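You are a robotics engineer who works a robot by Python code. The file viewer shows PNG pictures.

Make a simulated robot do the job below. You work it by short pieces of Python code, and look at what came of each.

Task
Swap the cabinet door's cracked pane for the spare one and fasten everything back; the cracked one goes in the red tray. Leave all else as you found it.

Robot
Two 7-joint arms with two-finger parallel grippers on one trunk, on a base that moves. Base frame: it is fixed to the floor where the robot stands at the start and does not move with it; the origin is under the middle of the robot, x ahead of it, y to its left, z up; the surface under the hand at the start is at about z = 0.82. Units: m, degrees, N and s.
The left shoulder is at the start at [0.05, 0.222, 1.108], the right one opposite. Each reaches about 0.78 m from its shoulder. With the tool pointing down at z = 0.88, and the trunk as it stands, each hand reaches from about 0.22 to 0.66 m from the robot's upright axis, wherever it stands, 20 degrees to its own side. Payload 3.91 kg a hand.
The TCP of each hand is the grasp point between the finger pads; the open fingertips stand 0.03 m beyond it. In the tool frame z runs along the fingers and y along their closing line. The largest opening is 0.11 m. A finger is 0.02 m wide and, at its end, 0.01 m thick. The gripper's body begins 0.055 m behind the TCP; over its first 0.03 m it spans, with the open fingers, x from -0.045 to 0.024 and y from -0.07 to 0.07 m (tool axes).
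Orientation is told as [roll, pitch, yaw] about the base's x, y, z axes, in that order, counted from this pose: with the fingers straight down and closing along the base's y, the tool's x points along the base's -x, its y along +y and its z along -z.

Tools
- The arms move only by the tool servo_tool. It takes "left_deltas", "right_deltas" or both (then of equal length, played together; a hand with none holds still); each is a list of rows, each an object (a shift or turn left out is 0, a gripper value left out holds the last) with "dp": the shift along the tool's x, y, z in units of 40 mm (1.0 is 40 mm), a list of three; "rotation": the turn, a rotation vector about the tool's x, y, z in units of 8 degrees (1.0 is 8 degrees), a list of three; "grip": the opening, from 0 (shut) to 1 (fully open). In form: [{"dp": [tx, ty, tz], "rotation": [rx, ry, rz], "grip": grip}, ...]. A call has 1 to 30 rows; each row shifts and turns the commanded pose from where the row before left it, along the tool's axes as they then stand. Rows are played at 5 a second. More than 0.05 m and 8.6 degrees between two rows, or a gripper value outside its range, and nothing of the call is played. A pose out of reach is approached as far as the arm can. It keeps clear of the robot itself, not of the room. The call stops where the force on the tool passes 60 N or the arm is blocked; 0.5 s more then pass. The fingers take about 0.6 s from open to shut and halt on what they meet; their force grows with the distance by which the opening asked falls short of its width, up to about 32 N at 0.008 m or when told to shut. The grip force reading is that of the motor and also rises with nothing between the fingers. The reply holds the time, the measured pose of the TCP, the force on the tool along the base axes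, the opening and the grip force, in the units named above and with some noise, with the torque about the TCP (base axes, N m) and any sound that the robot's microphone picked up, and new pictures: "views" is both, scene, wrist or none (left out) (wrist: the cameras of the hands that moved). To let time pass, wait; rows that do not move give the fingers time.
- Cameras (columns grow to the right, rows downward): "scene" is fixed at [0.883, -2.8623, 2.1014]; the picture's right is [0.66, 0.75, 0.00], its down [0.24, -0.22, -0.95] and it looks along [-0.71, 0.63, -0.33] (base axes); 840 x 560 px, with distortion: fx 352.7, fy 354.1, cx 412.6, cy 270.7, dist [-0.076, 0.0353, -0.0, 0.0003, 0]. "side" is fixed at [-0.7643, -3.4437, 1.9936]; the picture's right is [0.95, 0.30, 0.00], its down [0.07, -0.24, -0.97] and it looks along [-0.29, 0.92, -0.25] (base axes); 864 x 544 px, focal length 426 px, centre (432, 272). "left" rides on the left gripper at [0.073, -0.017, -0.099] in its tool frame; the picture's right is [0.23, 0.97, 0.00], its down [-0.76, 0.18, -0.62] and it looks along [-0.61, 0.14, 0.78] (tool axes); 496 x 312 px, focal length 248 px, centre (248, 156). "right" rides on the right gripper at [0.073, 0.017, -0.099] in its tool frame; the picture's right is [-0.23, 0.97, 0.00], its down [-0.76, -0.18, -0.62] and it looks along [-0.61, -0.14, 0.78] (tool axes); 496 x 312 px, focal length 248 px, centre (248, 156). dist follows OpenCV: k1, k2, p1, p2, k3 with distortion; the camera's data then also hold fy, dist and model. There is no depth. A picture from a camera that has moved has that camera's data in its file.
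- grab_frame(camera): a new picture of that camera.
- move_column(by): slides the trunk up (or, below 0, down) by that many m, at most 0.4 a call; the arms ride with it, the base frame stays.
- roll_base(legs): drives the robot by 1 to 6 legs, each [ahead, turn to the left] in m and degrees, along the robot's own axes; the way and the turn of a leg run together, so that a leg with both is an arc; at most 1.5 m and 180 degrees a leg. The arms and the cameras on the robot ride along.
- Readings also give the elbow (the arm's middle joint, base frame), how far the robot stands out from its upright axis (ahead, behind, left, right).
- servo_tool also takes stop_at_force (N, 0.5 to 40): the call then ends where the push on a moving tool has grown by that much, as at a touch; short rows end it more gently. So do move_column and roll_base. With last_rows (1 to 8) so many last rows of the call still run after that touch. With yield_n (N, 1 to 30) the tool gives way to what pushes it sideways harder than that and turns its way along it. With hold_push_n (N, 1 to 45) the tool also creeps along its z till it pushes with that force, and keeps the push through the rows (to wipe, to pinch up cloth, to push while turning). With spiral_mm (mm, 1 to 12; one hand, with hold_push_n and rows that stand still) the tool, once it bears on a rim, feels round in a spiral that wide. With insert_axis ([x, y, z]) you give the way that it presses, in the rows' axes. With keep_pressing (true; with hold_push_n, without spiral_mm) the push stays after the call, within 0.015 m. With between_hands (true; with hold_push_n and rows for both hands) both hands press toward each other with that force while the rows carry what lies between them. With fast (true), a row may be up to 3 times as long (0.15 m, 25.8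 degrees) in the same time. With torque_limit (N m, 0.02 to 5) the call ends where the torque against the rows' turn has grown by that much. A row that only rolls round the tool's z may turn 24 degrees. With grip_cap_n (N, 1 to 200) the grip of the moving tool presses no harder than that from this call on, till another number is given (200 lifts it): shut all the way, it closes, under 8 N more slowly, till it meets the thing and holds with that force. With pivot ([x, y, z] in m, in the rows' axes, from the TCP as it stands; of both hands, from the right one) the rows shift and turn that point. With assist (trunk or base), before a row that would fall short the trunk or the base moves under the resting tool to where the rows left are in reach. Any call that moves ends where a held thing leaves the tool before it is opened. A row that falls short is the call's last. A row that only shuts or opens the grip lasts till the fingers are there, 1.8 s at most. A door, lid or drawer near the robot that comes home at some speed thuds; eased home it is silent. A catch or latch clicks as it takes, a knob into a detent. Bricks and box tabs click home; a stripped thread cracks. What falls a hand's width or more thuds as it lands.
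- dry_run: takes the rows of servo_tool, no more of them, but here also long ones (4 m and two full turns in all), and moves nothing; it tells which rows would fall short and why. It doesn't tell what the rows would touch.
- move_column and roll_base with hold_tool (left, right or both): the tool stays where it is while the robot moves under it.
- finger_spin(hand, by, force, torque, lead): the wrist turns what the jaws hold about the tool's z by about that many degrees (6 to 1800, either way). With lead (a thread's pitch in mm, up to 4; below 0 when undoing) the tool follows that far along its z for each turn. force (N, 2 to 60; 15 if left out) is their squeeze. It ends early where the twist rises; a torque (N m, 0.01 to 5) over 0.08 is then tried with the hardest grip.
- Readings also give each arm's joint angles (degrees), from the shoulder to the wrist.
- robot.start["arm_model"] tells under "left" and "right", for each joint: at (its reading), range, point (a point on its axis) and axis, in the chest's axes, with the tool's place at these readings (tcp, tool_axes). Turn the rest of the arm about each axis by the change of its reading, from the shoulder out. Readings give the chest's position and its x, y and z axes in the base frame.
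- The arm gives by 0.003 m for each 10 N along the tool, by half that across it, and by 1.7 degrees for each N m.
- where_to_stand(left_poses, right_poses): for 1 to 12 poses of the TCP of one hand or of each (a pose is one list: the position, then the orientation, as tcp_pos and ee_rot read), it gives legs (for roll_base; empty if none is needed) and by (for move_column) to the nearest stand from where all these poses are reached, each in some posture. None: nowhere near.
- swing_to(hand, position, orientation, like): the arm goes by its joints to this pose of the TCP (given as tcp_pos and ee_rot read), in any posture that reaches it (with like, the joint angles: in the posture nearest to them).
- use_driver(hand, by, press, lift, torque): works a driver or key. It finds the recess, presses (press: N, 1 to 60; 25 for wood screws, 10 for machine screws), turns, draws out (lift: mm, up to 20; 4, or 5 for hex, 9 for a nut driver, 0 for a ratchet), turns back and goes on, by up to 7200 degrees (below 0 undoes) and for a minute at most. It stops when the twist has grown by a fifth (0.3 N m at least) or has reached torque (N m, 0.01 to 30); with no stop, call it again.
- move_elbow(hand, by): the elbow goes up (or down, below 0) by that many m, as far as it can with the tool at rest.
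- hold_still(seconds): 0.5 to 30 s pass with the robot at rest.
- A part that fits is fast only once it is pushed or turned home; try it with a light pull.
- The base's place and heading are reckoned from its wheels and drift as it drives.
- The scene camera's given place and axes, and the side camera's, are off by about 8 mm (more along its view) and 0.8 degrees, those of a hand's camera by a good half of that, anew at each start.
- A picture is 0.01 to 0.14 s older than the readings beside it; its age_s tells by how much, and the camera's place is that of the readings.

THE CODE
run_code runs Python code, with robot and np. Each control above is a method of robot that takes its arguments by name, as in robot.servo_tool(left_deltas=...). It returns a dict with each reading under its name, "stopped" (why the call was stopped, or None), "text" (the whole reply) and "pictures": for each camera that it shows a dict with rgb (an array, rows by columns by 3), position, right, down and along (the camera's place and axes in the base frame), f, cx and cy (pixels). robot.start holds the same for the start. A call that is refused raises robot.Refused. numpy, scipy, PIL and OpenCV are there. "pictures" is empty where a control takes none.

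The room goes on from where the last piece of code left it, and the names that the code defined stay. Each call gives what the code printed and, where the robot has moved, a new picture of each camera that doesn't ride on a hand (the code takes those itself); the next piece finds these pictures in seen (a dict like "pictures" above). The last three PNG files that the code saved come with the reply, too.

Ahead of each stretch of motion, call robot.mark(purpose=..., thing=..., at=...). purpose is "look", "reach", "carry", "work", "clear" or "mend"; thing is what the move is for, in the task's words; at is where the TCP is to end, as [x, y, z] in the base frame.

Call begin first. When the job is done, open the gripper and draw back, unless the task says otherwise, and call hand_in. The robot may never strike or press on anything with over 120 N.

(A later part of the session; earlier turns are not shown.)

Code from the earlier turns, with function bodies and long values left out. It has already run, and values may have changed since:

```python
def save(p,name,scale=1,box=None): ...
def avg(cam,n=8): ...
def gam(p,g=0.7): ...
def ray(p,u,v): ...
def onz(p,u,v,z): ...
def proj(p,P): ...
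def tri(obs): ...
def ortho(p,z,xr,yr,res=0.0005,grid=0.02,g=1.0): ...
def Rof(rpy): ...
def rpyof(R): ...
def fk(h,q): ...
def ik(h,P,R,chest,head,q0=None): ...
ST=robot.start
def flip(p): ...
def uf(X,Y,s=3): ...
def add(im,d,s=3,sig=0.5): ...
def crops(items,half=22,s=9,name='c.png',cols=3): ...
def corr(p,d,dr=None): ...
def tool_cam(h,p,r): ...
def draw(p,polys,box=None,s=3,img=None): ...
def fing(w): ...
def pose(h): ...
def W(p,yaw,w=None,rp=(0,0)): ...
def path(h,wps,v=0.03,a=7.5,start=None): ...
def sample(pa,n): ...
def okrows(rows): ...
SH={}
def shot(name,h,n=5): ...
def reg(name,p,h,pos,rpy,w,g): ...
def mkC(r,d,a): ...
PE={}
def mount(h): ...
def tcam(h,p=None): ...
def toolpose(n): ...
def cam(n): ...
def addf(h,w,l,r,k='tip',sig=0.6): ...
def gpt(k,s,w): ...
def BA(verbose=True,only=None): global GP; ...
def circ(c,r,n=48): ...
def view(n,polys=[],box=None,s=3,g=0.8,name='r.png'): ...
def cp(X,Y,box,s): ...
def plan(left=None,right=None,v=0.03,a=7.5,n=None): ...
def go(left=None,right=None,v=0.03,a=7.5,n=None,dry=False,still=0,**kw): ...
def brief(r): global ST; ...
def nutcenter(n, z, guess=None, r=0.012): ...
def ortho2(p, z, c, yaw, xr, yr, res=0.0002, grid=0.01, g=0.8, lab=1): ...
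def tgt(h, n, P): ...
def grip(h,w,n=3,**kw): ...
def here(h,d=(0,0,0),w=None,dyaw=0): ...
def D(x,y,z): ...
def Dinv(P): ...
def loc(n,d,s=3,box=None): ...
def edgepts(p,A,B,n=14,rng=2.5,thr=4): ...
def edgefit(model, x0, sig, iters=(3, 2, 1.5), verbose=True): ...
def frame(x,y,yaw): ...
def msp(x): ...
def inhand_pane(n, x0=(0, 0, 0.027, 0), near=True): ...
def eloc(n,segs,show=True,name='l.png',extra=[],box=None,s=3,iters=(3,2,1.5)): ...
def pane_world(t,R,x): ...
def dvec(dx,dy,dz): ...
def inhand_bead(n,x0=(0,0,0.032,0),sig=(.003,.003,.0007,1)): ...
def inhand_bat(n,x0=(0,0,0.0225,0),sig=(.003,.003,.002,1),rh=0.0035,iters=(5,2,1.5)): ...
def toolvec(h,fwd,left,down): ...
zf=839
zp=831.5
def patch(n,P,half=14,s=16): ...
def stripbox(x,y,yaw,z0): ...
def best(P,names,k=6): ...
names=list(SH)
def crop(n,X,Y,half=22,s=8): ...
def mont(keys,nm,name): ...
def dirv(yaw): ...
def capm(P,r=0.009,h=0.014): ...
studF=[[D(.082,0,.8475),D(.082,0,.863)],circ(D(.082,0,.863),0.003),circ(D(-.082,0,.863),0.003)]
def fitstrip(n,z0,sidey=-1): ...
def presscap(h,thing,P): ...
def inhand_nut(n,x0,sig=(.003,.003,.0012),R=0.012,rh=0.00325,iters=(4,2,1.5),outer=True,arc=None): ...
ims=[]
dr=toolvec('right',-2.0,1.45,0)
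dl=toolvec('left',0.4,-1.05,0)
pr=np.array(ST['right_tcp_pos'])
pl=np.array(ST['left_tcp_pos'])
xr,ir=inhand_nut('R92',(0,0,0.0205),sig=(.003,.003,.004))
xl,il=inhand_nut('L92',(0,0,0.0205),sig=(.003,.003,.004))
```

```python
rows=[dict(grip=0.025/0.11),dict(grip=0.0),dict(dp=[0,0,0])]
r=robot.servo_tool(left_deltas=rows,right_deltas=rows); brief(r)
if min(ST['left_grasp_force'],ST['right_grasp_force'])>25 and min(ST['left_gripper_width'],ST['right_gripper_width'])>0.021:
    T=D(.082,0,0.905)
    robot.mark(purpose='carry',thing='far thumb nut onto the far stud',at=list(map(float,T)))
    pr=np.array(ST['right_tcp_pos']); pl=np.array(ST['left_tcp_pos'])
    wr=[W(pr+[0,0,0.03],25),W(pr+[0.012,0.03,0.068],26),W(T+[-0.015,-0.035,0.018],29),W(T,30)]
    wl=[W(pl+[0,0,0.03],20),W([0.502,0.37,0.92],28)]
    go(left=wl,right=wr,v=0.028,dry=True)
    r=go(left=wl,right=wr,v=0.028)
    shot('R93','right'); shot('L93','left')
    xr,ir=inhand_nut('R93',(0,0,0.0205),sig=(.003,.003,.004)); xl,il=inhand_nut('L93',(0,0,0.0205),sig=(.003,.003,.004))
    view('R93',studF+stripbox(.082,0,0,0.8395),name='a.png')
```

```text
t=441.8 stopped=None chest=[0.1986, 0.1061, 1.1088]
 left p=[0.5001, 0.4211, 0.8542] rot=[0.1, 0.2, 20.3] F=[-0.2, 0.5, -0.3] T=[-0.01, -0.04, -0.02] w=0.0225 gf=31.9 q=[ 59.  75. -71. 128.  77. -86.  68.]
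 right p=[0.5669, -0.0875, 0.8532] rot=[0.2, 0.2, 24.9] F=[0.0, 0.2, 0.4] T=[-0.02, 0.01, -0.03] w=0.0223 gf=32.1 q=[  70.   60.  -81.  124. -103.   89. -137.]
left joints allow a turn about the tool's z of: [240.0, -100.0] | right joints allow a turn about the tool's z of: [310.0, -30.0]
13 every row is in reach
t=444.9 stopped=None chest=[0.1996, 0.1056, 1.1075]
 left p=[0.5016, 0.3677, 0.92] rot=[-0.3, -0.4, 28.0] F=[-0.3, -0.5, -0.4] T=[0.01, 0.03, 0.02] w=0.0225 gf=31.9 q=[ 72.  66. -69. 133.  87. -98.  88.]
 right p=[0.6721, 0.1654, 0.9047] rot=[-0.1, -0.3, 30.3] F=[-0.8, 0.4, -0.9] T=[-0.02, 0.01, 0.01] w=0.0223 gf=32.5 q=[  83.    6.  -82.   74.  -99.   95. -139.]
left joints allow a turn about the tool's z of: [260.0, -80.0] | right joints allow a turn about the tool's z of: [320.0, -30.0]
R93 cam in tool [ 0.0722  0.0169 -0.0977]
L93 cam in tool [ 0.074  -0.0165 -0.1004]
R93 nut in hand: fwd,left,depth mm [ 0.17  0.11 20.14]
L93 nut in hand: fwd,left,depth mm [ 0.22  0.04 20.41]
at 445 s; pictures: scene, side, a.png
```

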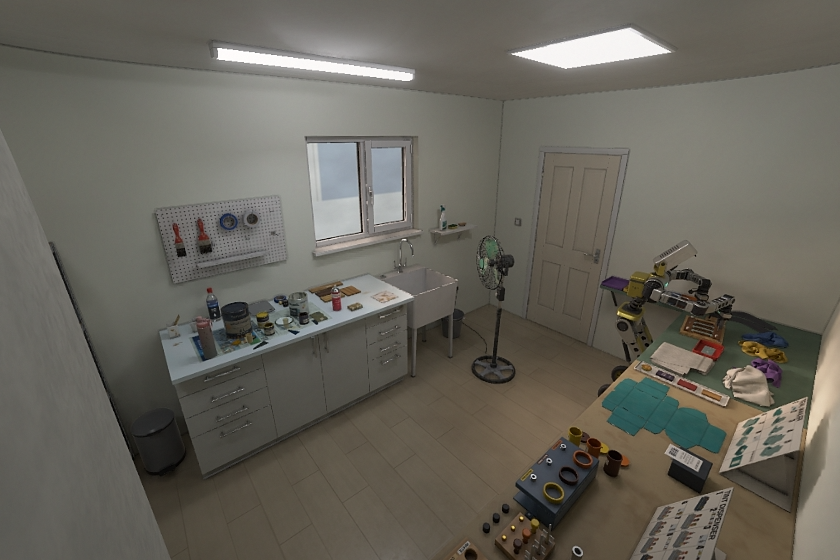

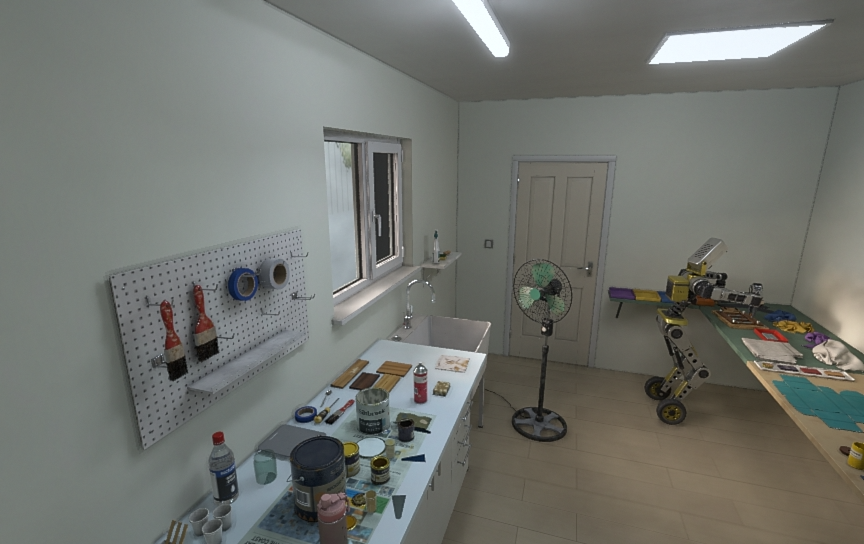

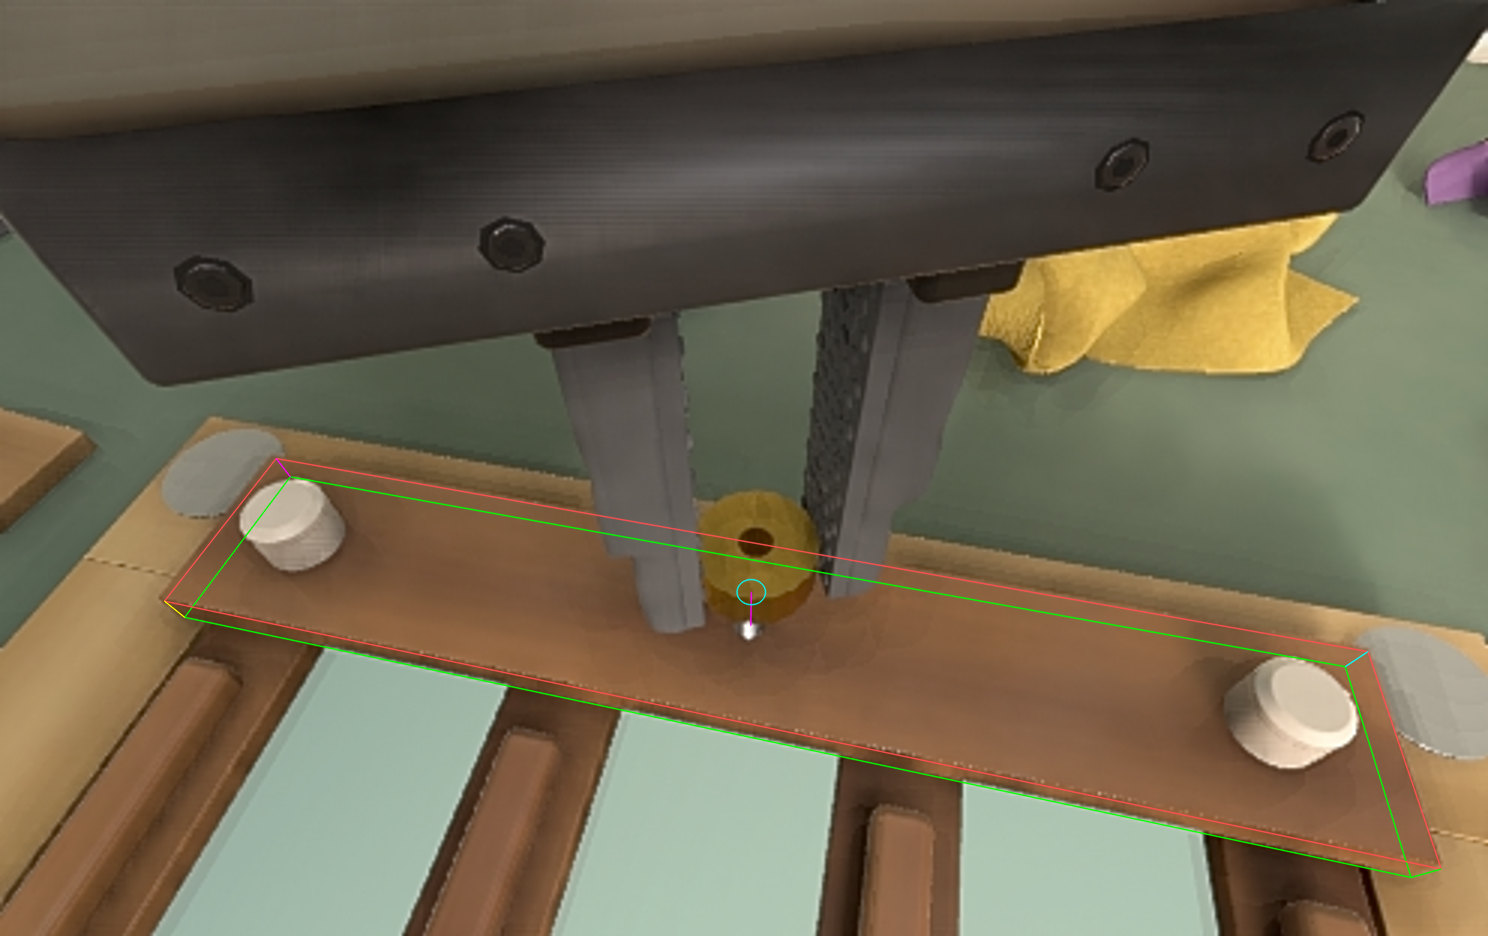

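```python
def eloc2(n,segs,circs=[],rs=0.002,name='a.png',extra=[],box=None,s=3):
    S=[(D(*(np.array(a)/1e3)),D(*(np.array(b)/1e3))) for a,b in segs]
    for P,r,a0,a1 in circs:
        k=np.radians(np.linspace(a0,a1,4)); q=[np.array(P)+r*np.array([np.cos(t),np.sin(t),0]) for t in k]; S+=[(q[i],q[i+1]) for i in range(3)]
    def m(x):
        PE[n]=x; c=cam(n); return [(c,A,B) for A,B in S]
    x=edgefit(m,np.zeros(6),np.array([.0012,.0012,.0012,rs,rs,rs]),iters=(3,2,1.5)); m(x); t,R=toolpose(n)
    print(n,'dev mm',np.round(x[:3]*1e3,1),'door',Dinv(t),'rpy',np.round(rpyof(R),2),'axis 33 mm down',Dinv(t+R@[0,0,0.033]))
    if name: view(n,[[A,B] for A,B in S]+extra,box,s,name=name)
segF=[((120,40,zf),(120,160,zf)),((120,-35,zf),(120,-125,zf)),((115,170,zf),(0,170,zf)),((70.1,139,zf),(70.1,167,zf)),
      ((55,25,838.5),(10,25,838.5)),((55,-25,838.5),(30,-25,838.5)),((55,101,zp),(-10,101,zp)),((55,51,838.5),(10,51,838.5)),((55,-51,838.5),(35,-51,838.5))]
eloc2('R93',segF,extra=studF+capm(D(.082,.11,.8475),r=.0095)+capm(D(.082,-.11,.8475),r=.0095))
eloc2('R93',segF,rs=0.0003,name=None)
view('R93',studF+[circ(D(.082,0,.8475),0.003)],(225,185,275,225),20,name='b.png');
```

```text
edges [(13, -0.05), (14, -0.0), (8, 0.05), (13, 0.05), (1, 1.97), (14, -0.17), (12, -0.37), (14, 0.46), (14, 0.01)]
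R93 dev mm [ 0.2 -0.9 -0.2] door [ 80.6  -2.1 904.5] rpy [-0.32 -0.21 30.16] axis 33 mm down [ 80.8  -2.2 871.5]
edges [(13, -0.08), (14, -0.0), (8, -0.18), (13, 0.01), (0, None), (14, -0.07), (11, -0.18), (14, 0.81), (14, -0.07)]
R93 dev mm [ 0.6 -1.2 -0.7] door [ 80.9  -2.4 904. ] rpy [-0.11 -0.29 30.3 ] axis 33 mm down [ 81.1  -2.4 871. ]
at 445 s; pictures: a.png, b.png
```

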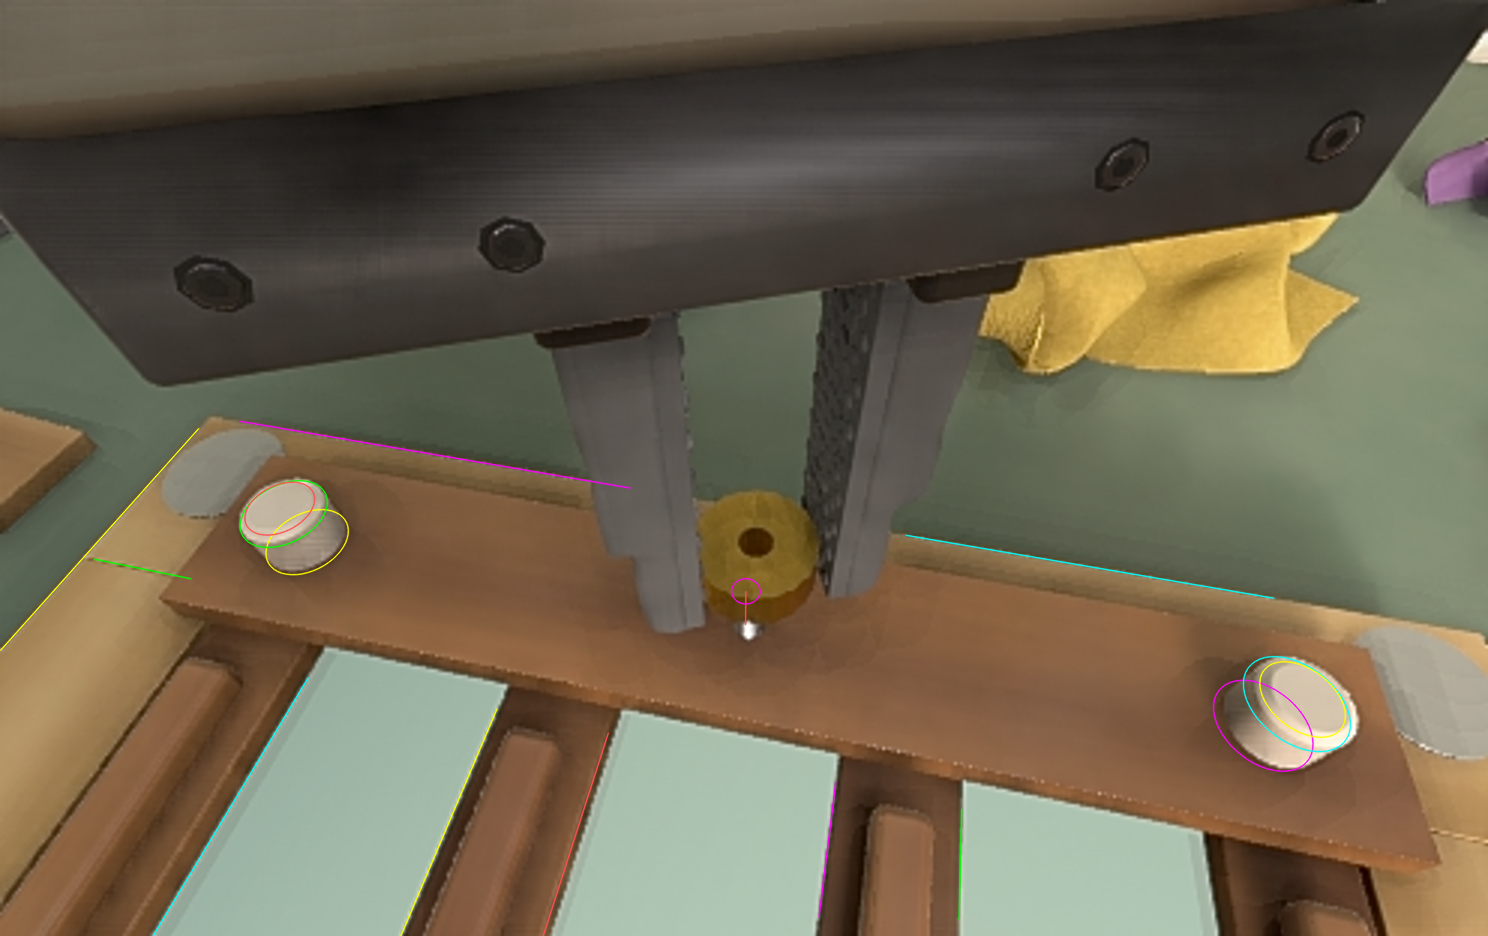

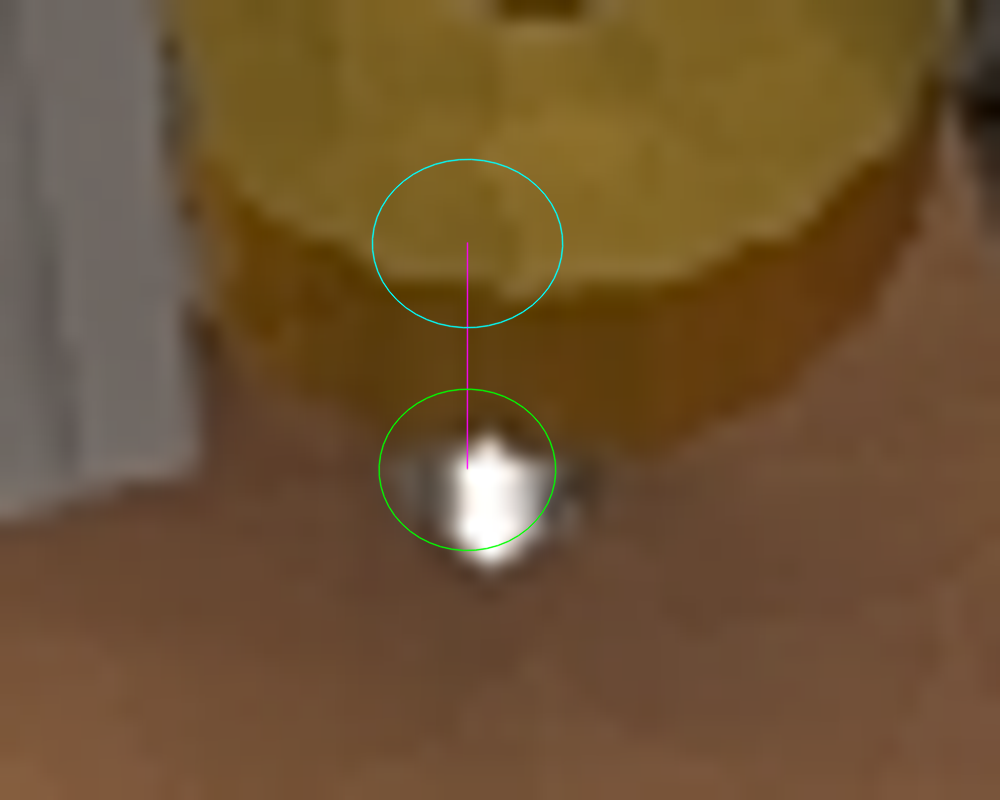

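```python
robot.mark(purpose='carry',thing='far thumb nut onto the far stud',at=list(map(float,D(.082,0,0.886))))
p=np.array(ST['right_tcp_pos']); d=dvec(1.0,1.5,0)
r=go(right=[W(p+d+[0,0,-0.003],30.3),W(p+d+[0,0,-0.024],30.3)],v=0.002,stop_at_force=2.5)
shot('R94','right'); xr,ir=inhand_nut('R94',(0,0,0.0202),sig=(.003,.003,.004))
eloc2('R94',segF,rs=0.0005,extra=studF+capm(D(.082,.11,.8475),r=.0095)+capm(D(.082,-.11,.8475),r=.0095))
save(np.hstack([view(n,[],(215,150,290,220),10,name=None) for n in('R94','R7')]),'b.png')
```

```text
t=446.7 stopped=stopped in row 7 (right hand): the force on the tool changed by as much as was asked; the commanded pose now lies on the row's line, as far along as the tool got chest=[0.1996, 0.1058, 1.1075]
 right p=[0.6735, 0.1689, 0.8967] rot=[-0.4, 0.4, 30.2] F=[0.3, 0.1, 0.0] T=[-0.04, 0.03, 0.02] w=0.0223 gf=32.0 q=[  82.    5.  -82.   72. -100.   95. -139.]
right joints allow a turn about the tool's z of: [320.0, -30.0] | stopped in row 7 (right hand): the force on the tool changed by as much as was asked; the commanded pose now lies on the row's line, as far along as the tool got
R94 cam in tool [ 0.073   0.0169 -0.0977]
R94 nut in hand: fwd,left,depth mm [ 0.22  0.1  20.24]
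edges [(13, -0.0), (14, 0.07), (7, 0.03), (13, 0.03), (0, None), (14, -0.39), (11, -0.29), (13, 0.63), (14, 0.14)]
R94 dev mm [ 0.6 -1.4 -0.3] door [ 82.7   0.7 896.4] rpy [-0.39  0.4  30.17] axis 33 mm down [ 82.5   0.4 863.4]
at 447 s; pictures: scene, side, a.png, b.png
```

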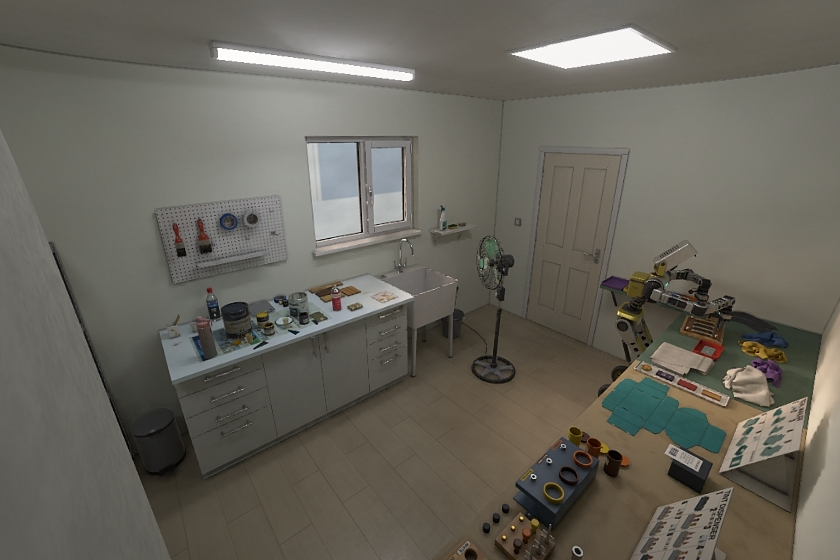

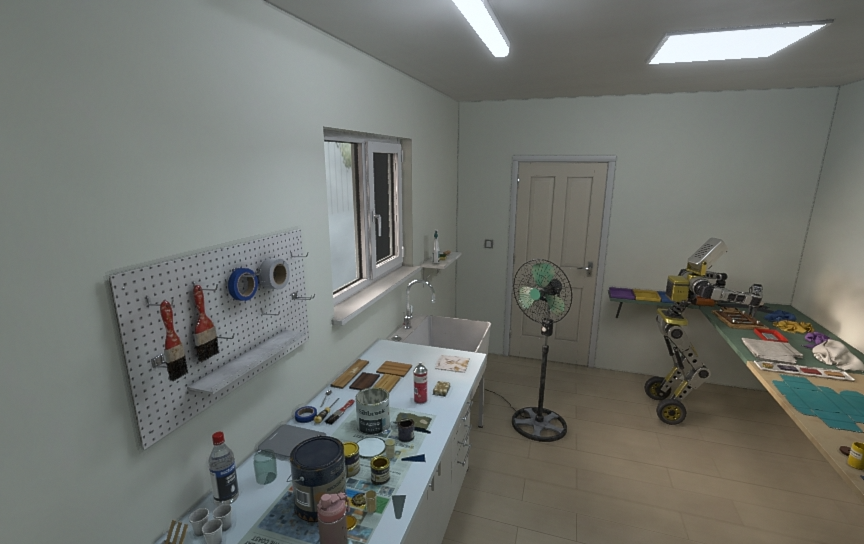

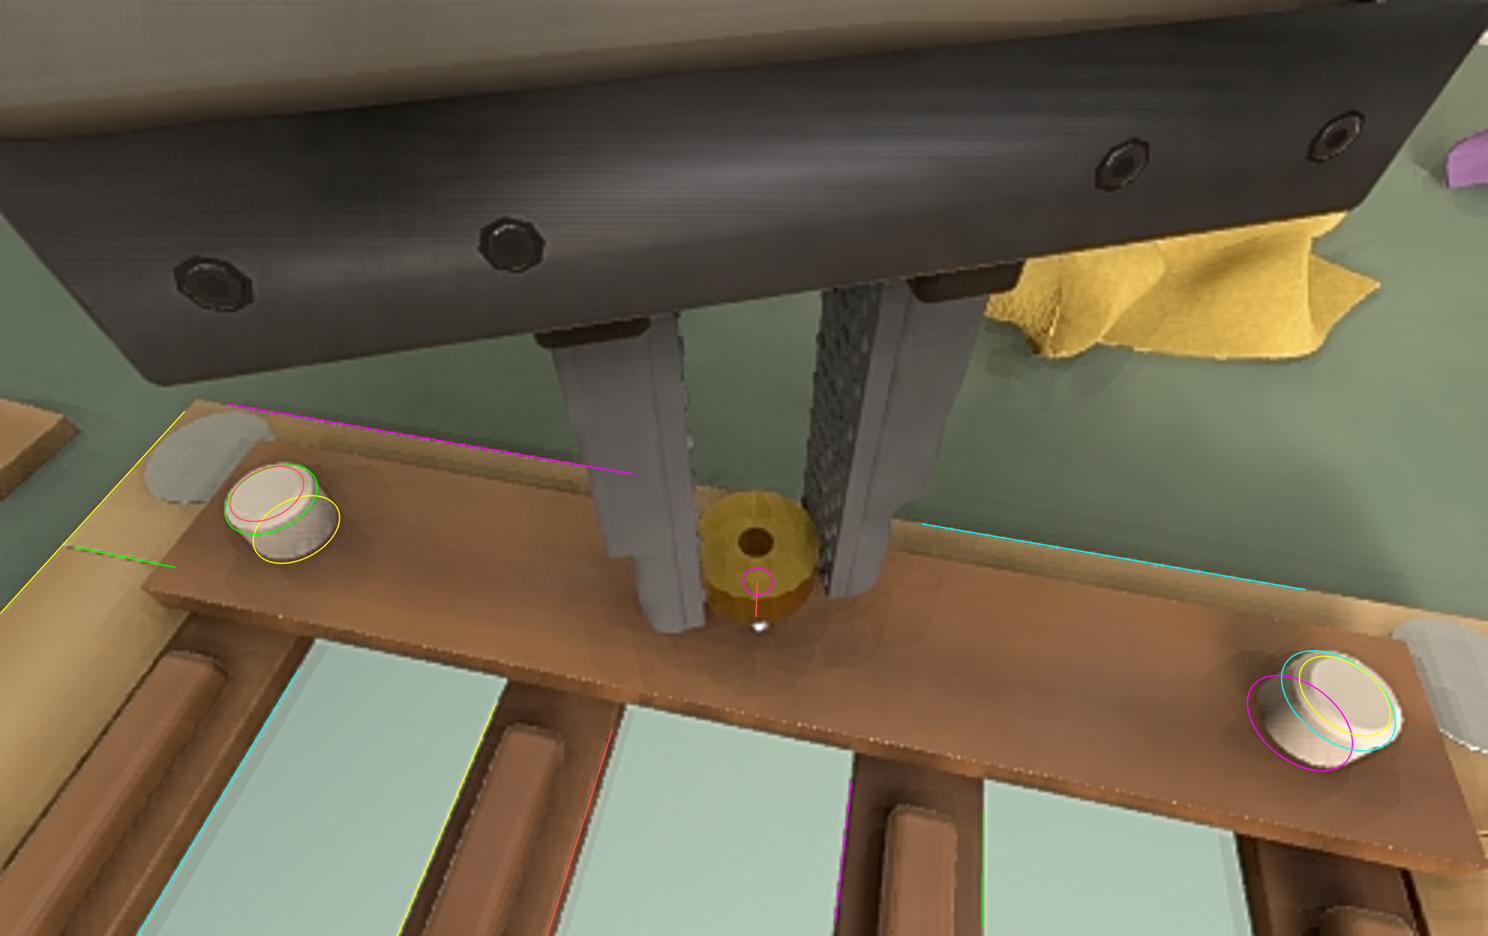

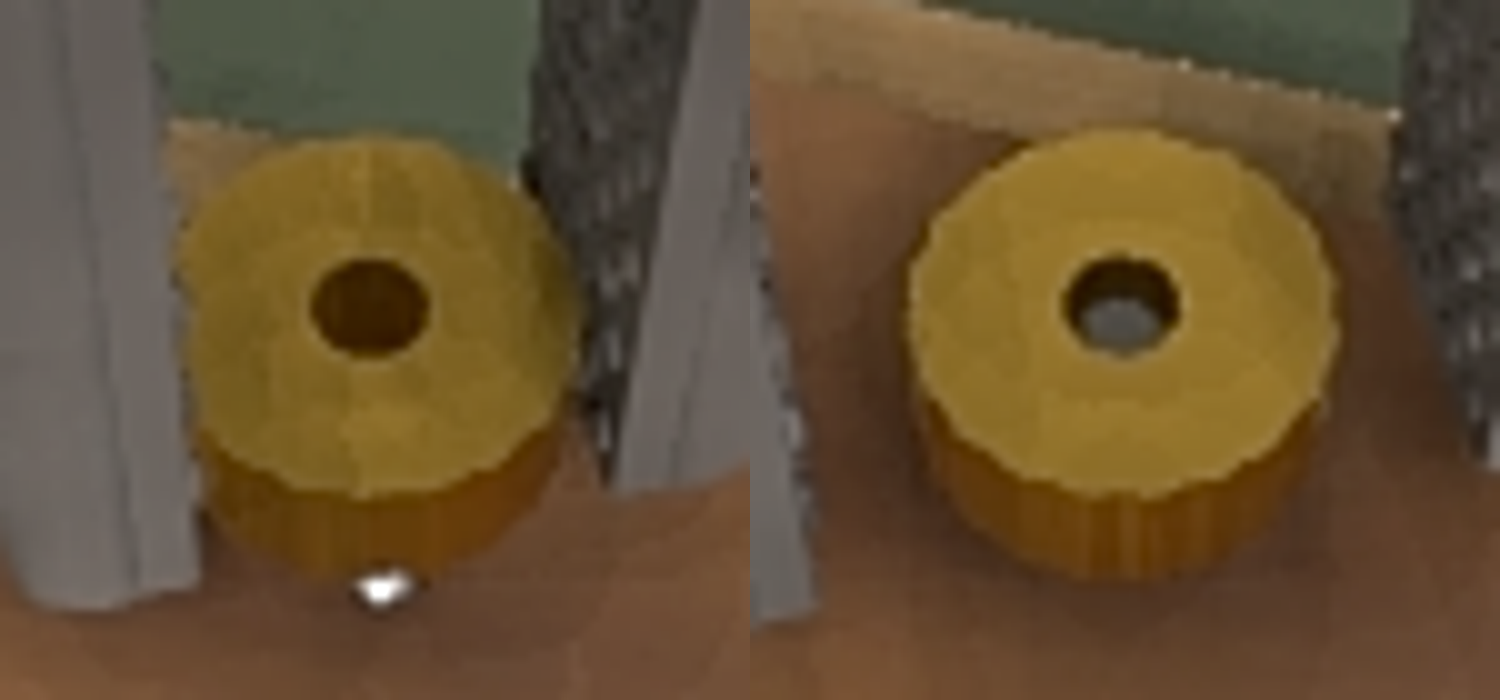

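```python
d=dvec(-0.8,-1.1,0)
r=go(right=[here('right',d+[0,0,0.0]),here('right',d+[0,0,-0.016])],v=0.0012,stop_at_force=3)
shot('R95','right'); xr,ir=inhand_nut('R95',(0,0,0.0202),sig=(.003,.003,.004))
eloc2('R95',segF,rs=0.0005,name=None)
save(np.hstack([view(n,[],(215,150,290,220),10,name=None) for n in('R95','R7')]),'b.png')
```

```text
t=450.0 stopped=stopped in row 14 (right hand): the force on the tool changed by as much as was asked; the commanded pose now lies on the row's line, as far along as the tool got chest=[0.1996, 0.1058, 1.1075]
 right p=[0.6738, 0.1678, 0.8869] rot=[-0.3, 0.3, 30.3] F=[-0.7, -0.1, 0.5] T=[0.01, 0.05, -0.01] w=0.0223 gf=31.7 q=[  81.    6.  -83.   73. -100.   94. -139.]
right joints allow a turn about the tool's z of: [320.0, -30.0] | stopped in row 14 (right hand): the force on the tool changed by as much as was asked; the commanded pose now lies on the row's line, as far along as the tool got
R95 cam in tool [ 0.0731  0.0169 -0.0976]
R95 nut in hand: fwd,left,depth mm [ 0.35  0.01 20.57]
edges [(13, -0.04), (14, 0.07), (6, -0.01), (13, 0.09), (5, 0.23), (14, -0.21), (12, -0.34), (14, 0.7), (14, 0.01)]
R95 dev mm [-0.4 -1.7 -0.2] door [ 81.8  -0.6 886.7] rpy [-0.31  0.31 30.25] axis 33 mm down [ 81.7  -0.9 853.7]
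at 450 s; pictures: scene, side, b.png
```

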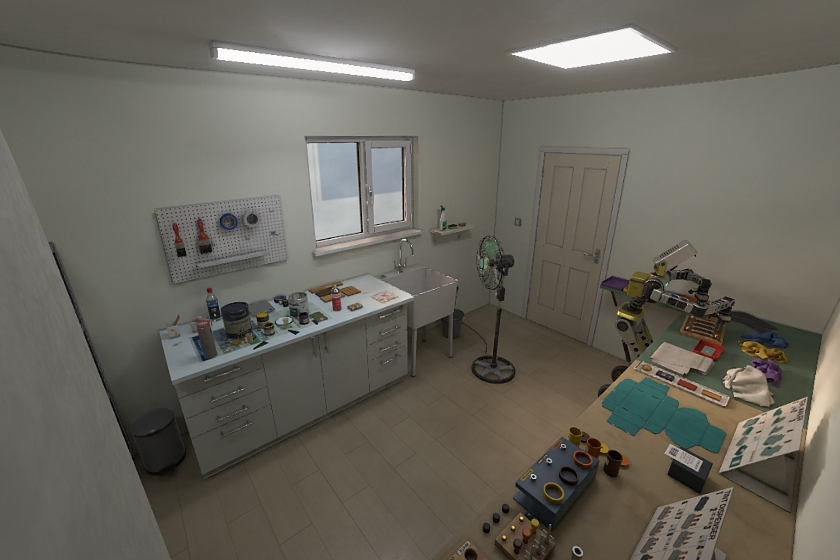

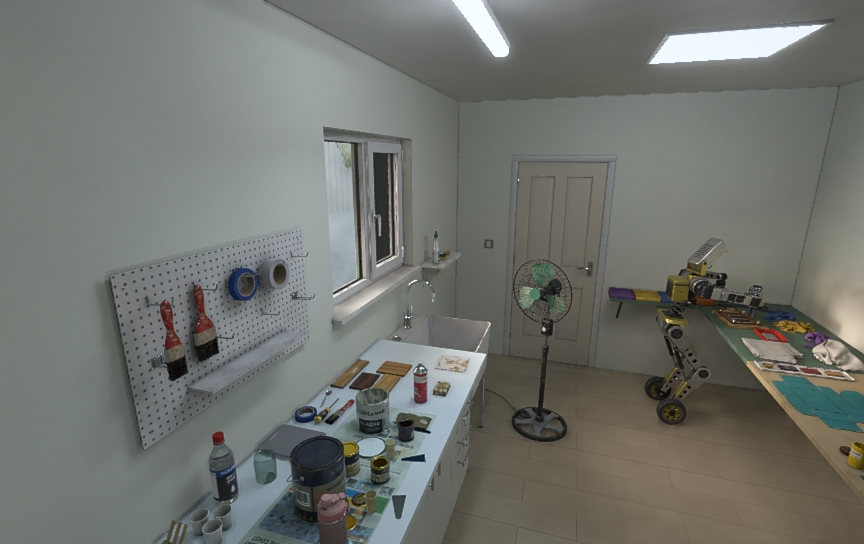

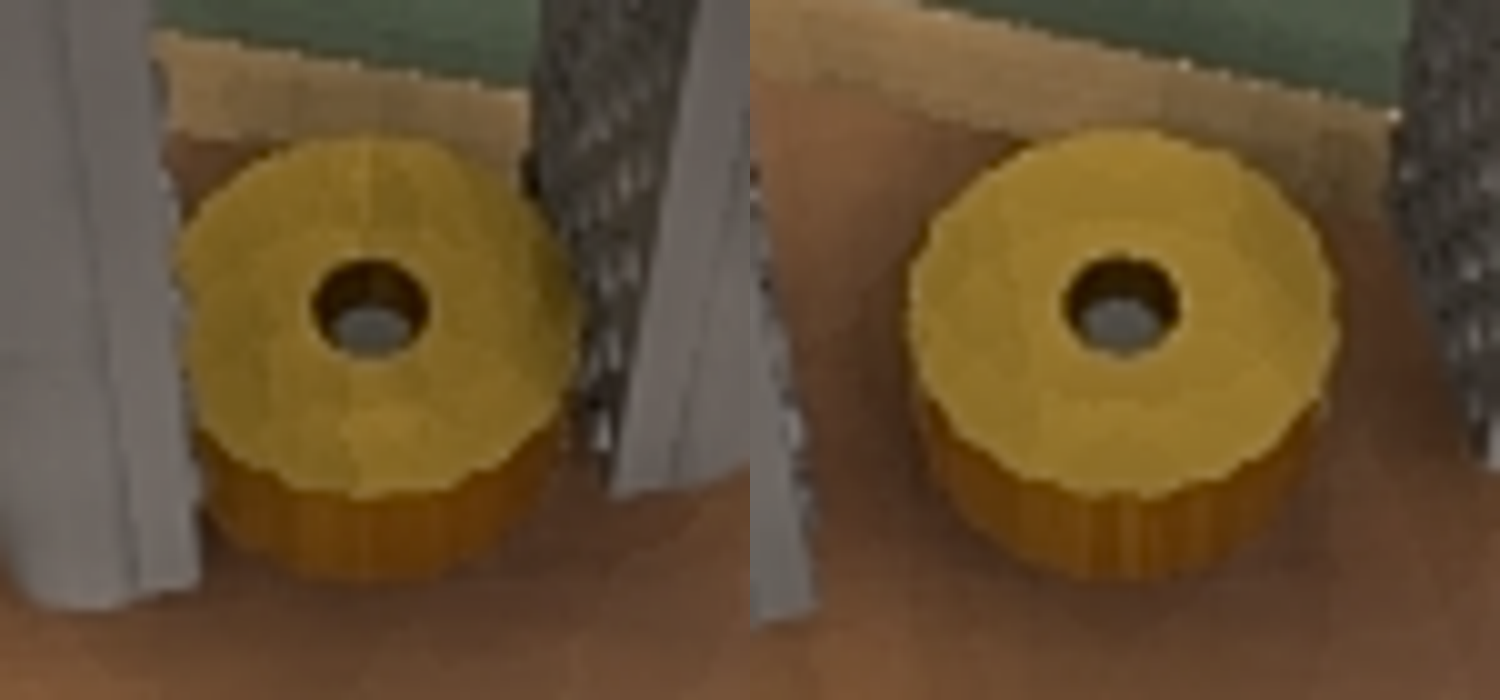

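```python
robot.mark(purpose='work',thing='screw the far thumb nut tight',at=list(map(float,D(.082,0,0.882))))
r=robot.finger_spin(hand='right',by=1800,force=15,lead=1.0,torque=0.45); brief(r)
shot('R96','right'); xr,ir=inhand_nut('R96',(0,0,0.0202),sig=(.003,.003,.004))
view('R96',name='a.png')
save(np.hstack([view(n,[],(215,150,290,220),10,name=None) for n in('R96','R5')]),'b.png')
```

```text
t=515.5 stopped=None chest=[0.1996, 0.1058, 1.1075]
 right p=[0.6726, 0.1669, 0.8822] rot=[-0.1, -0.7, 89.9] F=[0.1, -0.3, 0.0] T=[0.01, -0.01, 0.0] w=0.0359 gf=0.0 q=[  81.    6.  -83.   74. -100.   92.  161.]
fingers rolled: 1380.0 | strokes: 8
R96 cam in tool [ 0.0748  0.0154 -0.0985]
R96 nut in hand: fwd,left,depth mm [ 1.   -0.07 20.55]
at 516 s; pictures: scene, side, a.png, b.png
```

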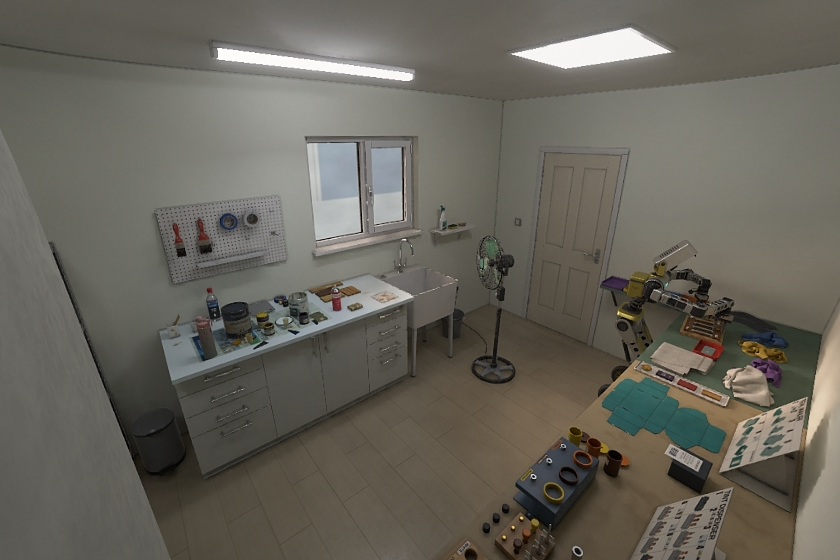

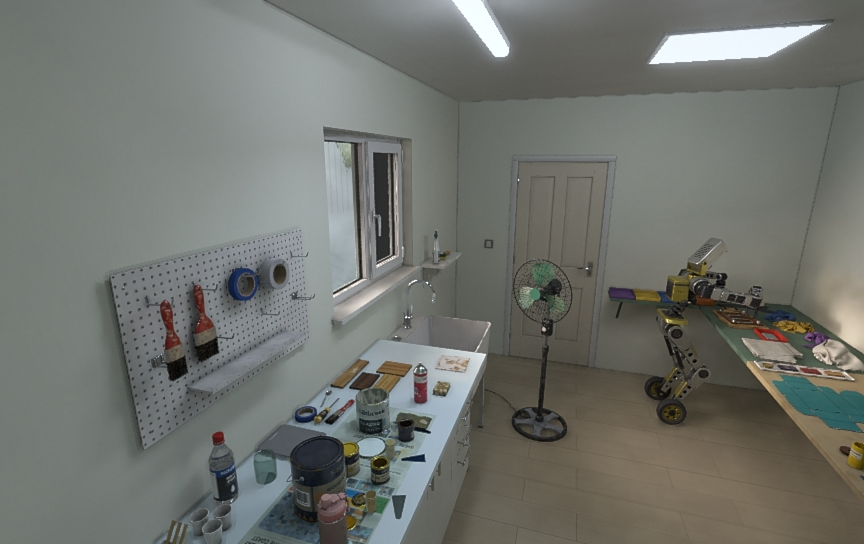

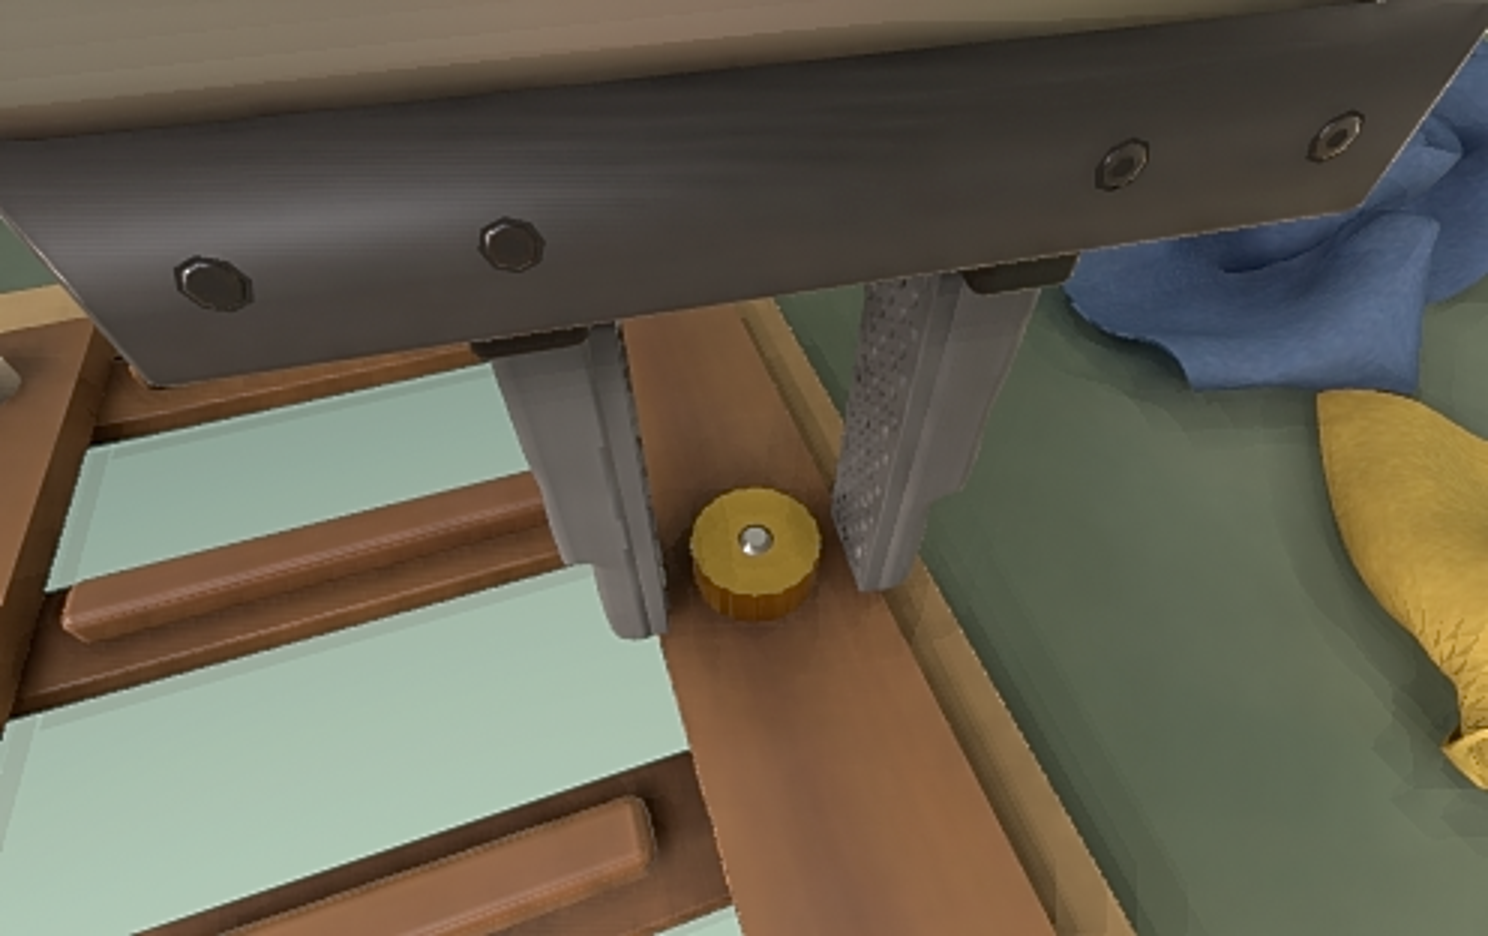

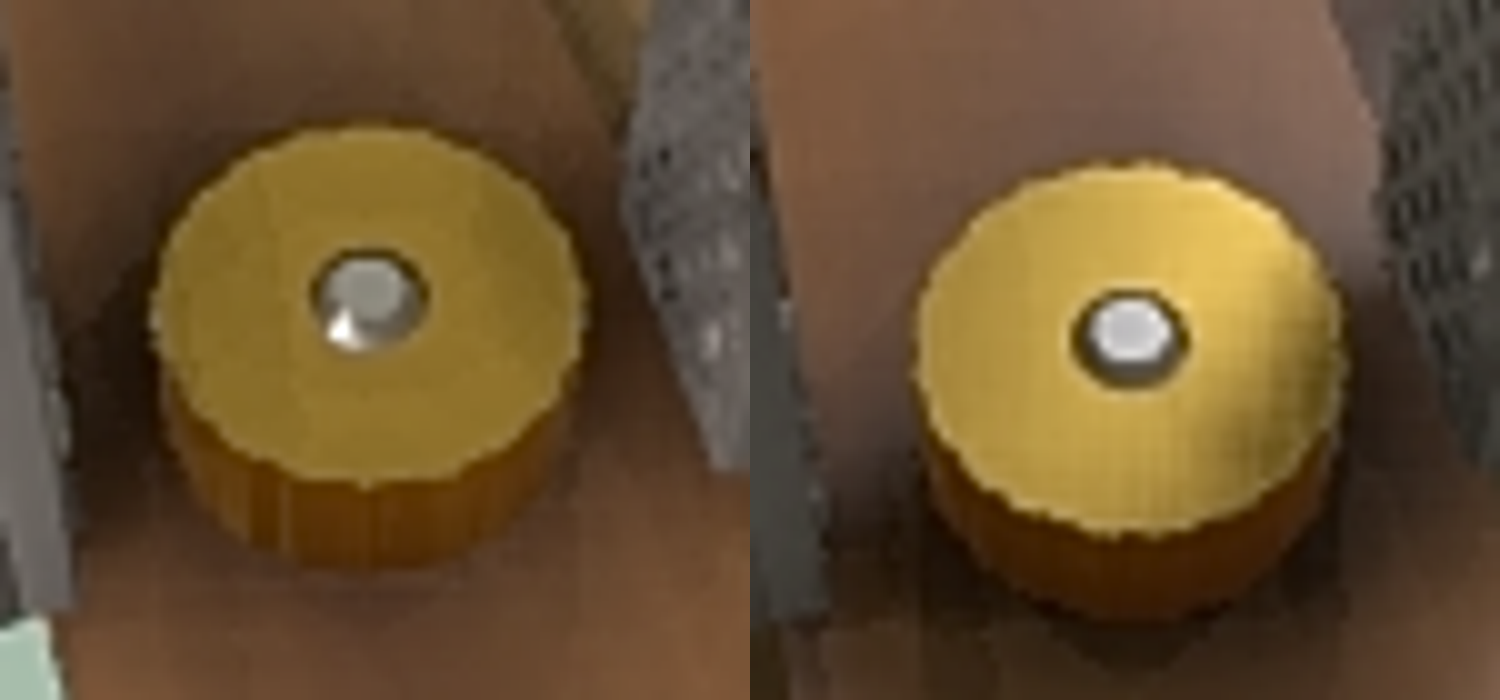

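```python
r=robot.finger_spin(hand='right',by=720,force=15,lead=1.0,torque=0.45); brief(r); print(r['text'].split('\n')[0])
shot('R97','right'); xr,ir=inhand_nut('R97',(0,0,0.0202),sig=(.003,.003,.004))
view('R97',stripbox(.082,0,0,0.8395),name='a.png')
save(np.hstack([view(n,[],(215,150,290,220),10,name=None) for n in('R97','R5')]),'b.png')
```

```text
t=537.2 stopped=it turns too hard, or the strokes slip, at about 0.40 N m chest=[0.1996, 0.1058, 1.1075]
 right p=[0.6731, 0.1664, 0.8822] rot=[-0.5, -0.3, 174.3] F=[-0.2, -0.6, 0.3] T=[0.0, 0.01, 0.01] w=0.0359 gf=0.0 q=[ 83.   6. -87.  73. -97.  90.  77.]
fingers rolled: 87.0 | strokes: 3 | stopped: it turns too hard, or the strokes slip, at about 0.40 N m
time: 537.2
R97 cam in tool [ 0.0732  0.0162 -0.0967]
R97 nut in hand: fwd,left,depth mm [ 1.24 -0.13 20.54]
at 537 s; pictures: scene, side, a.png, b.png
```

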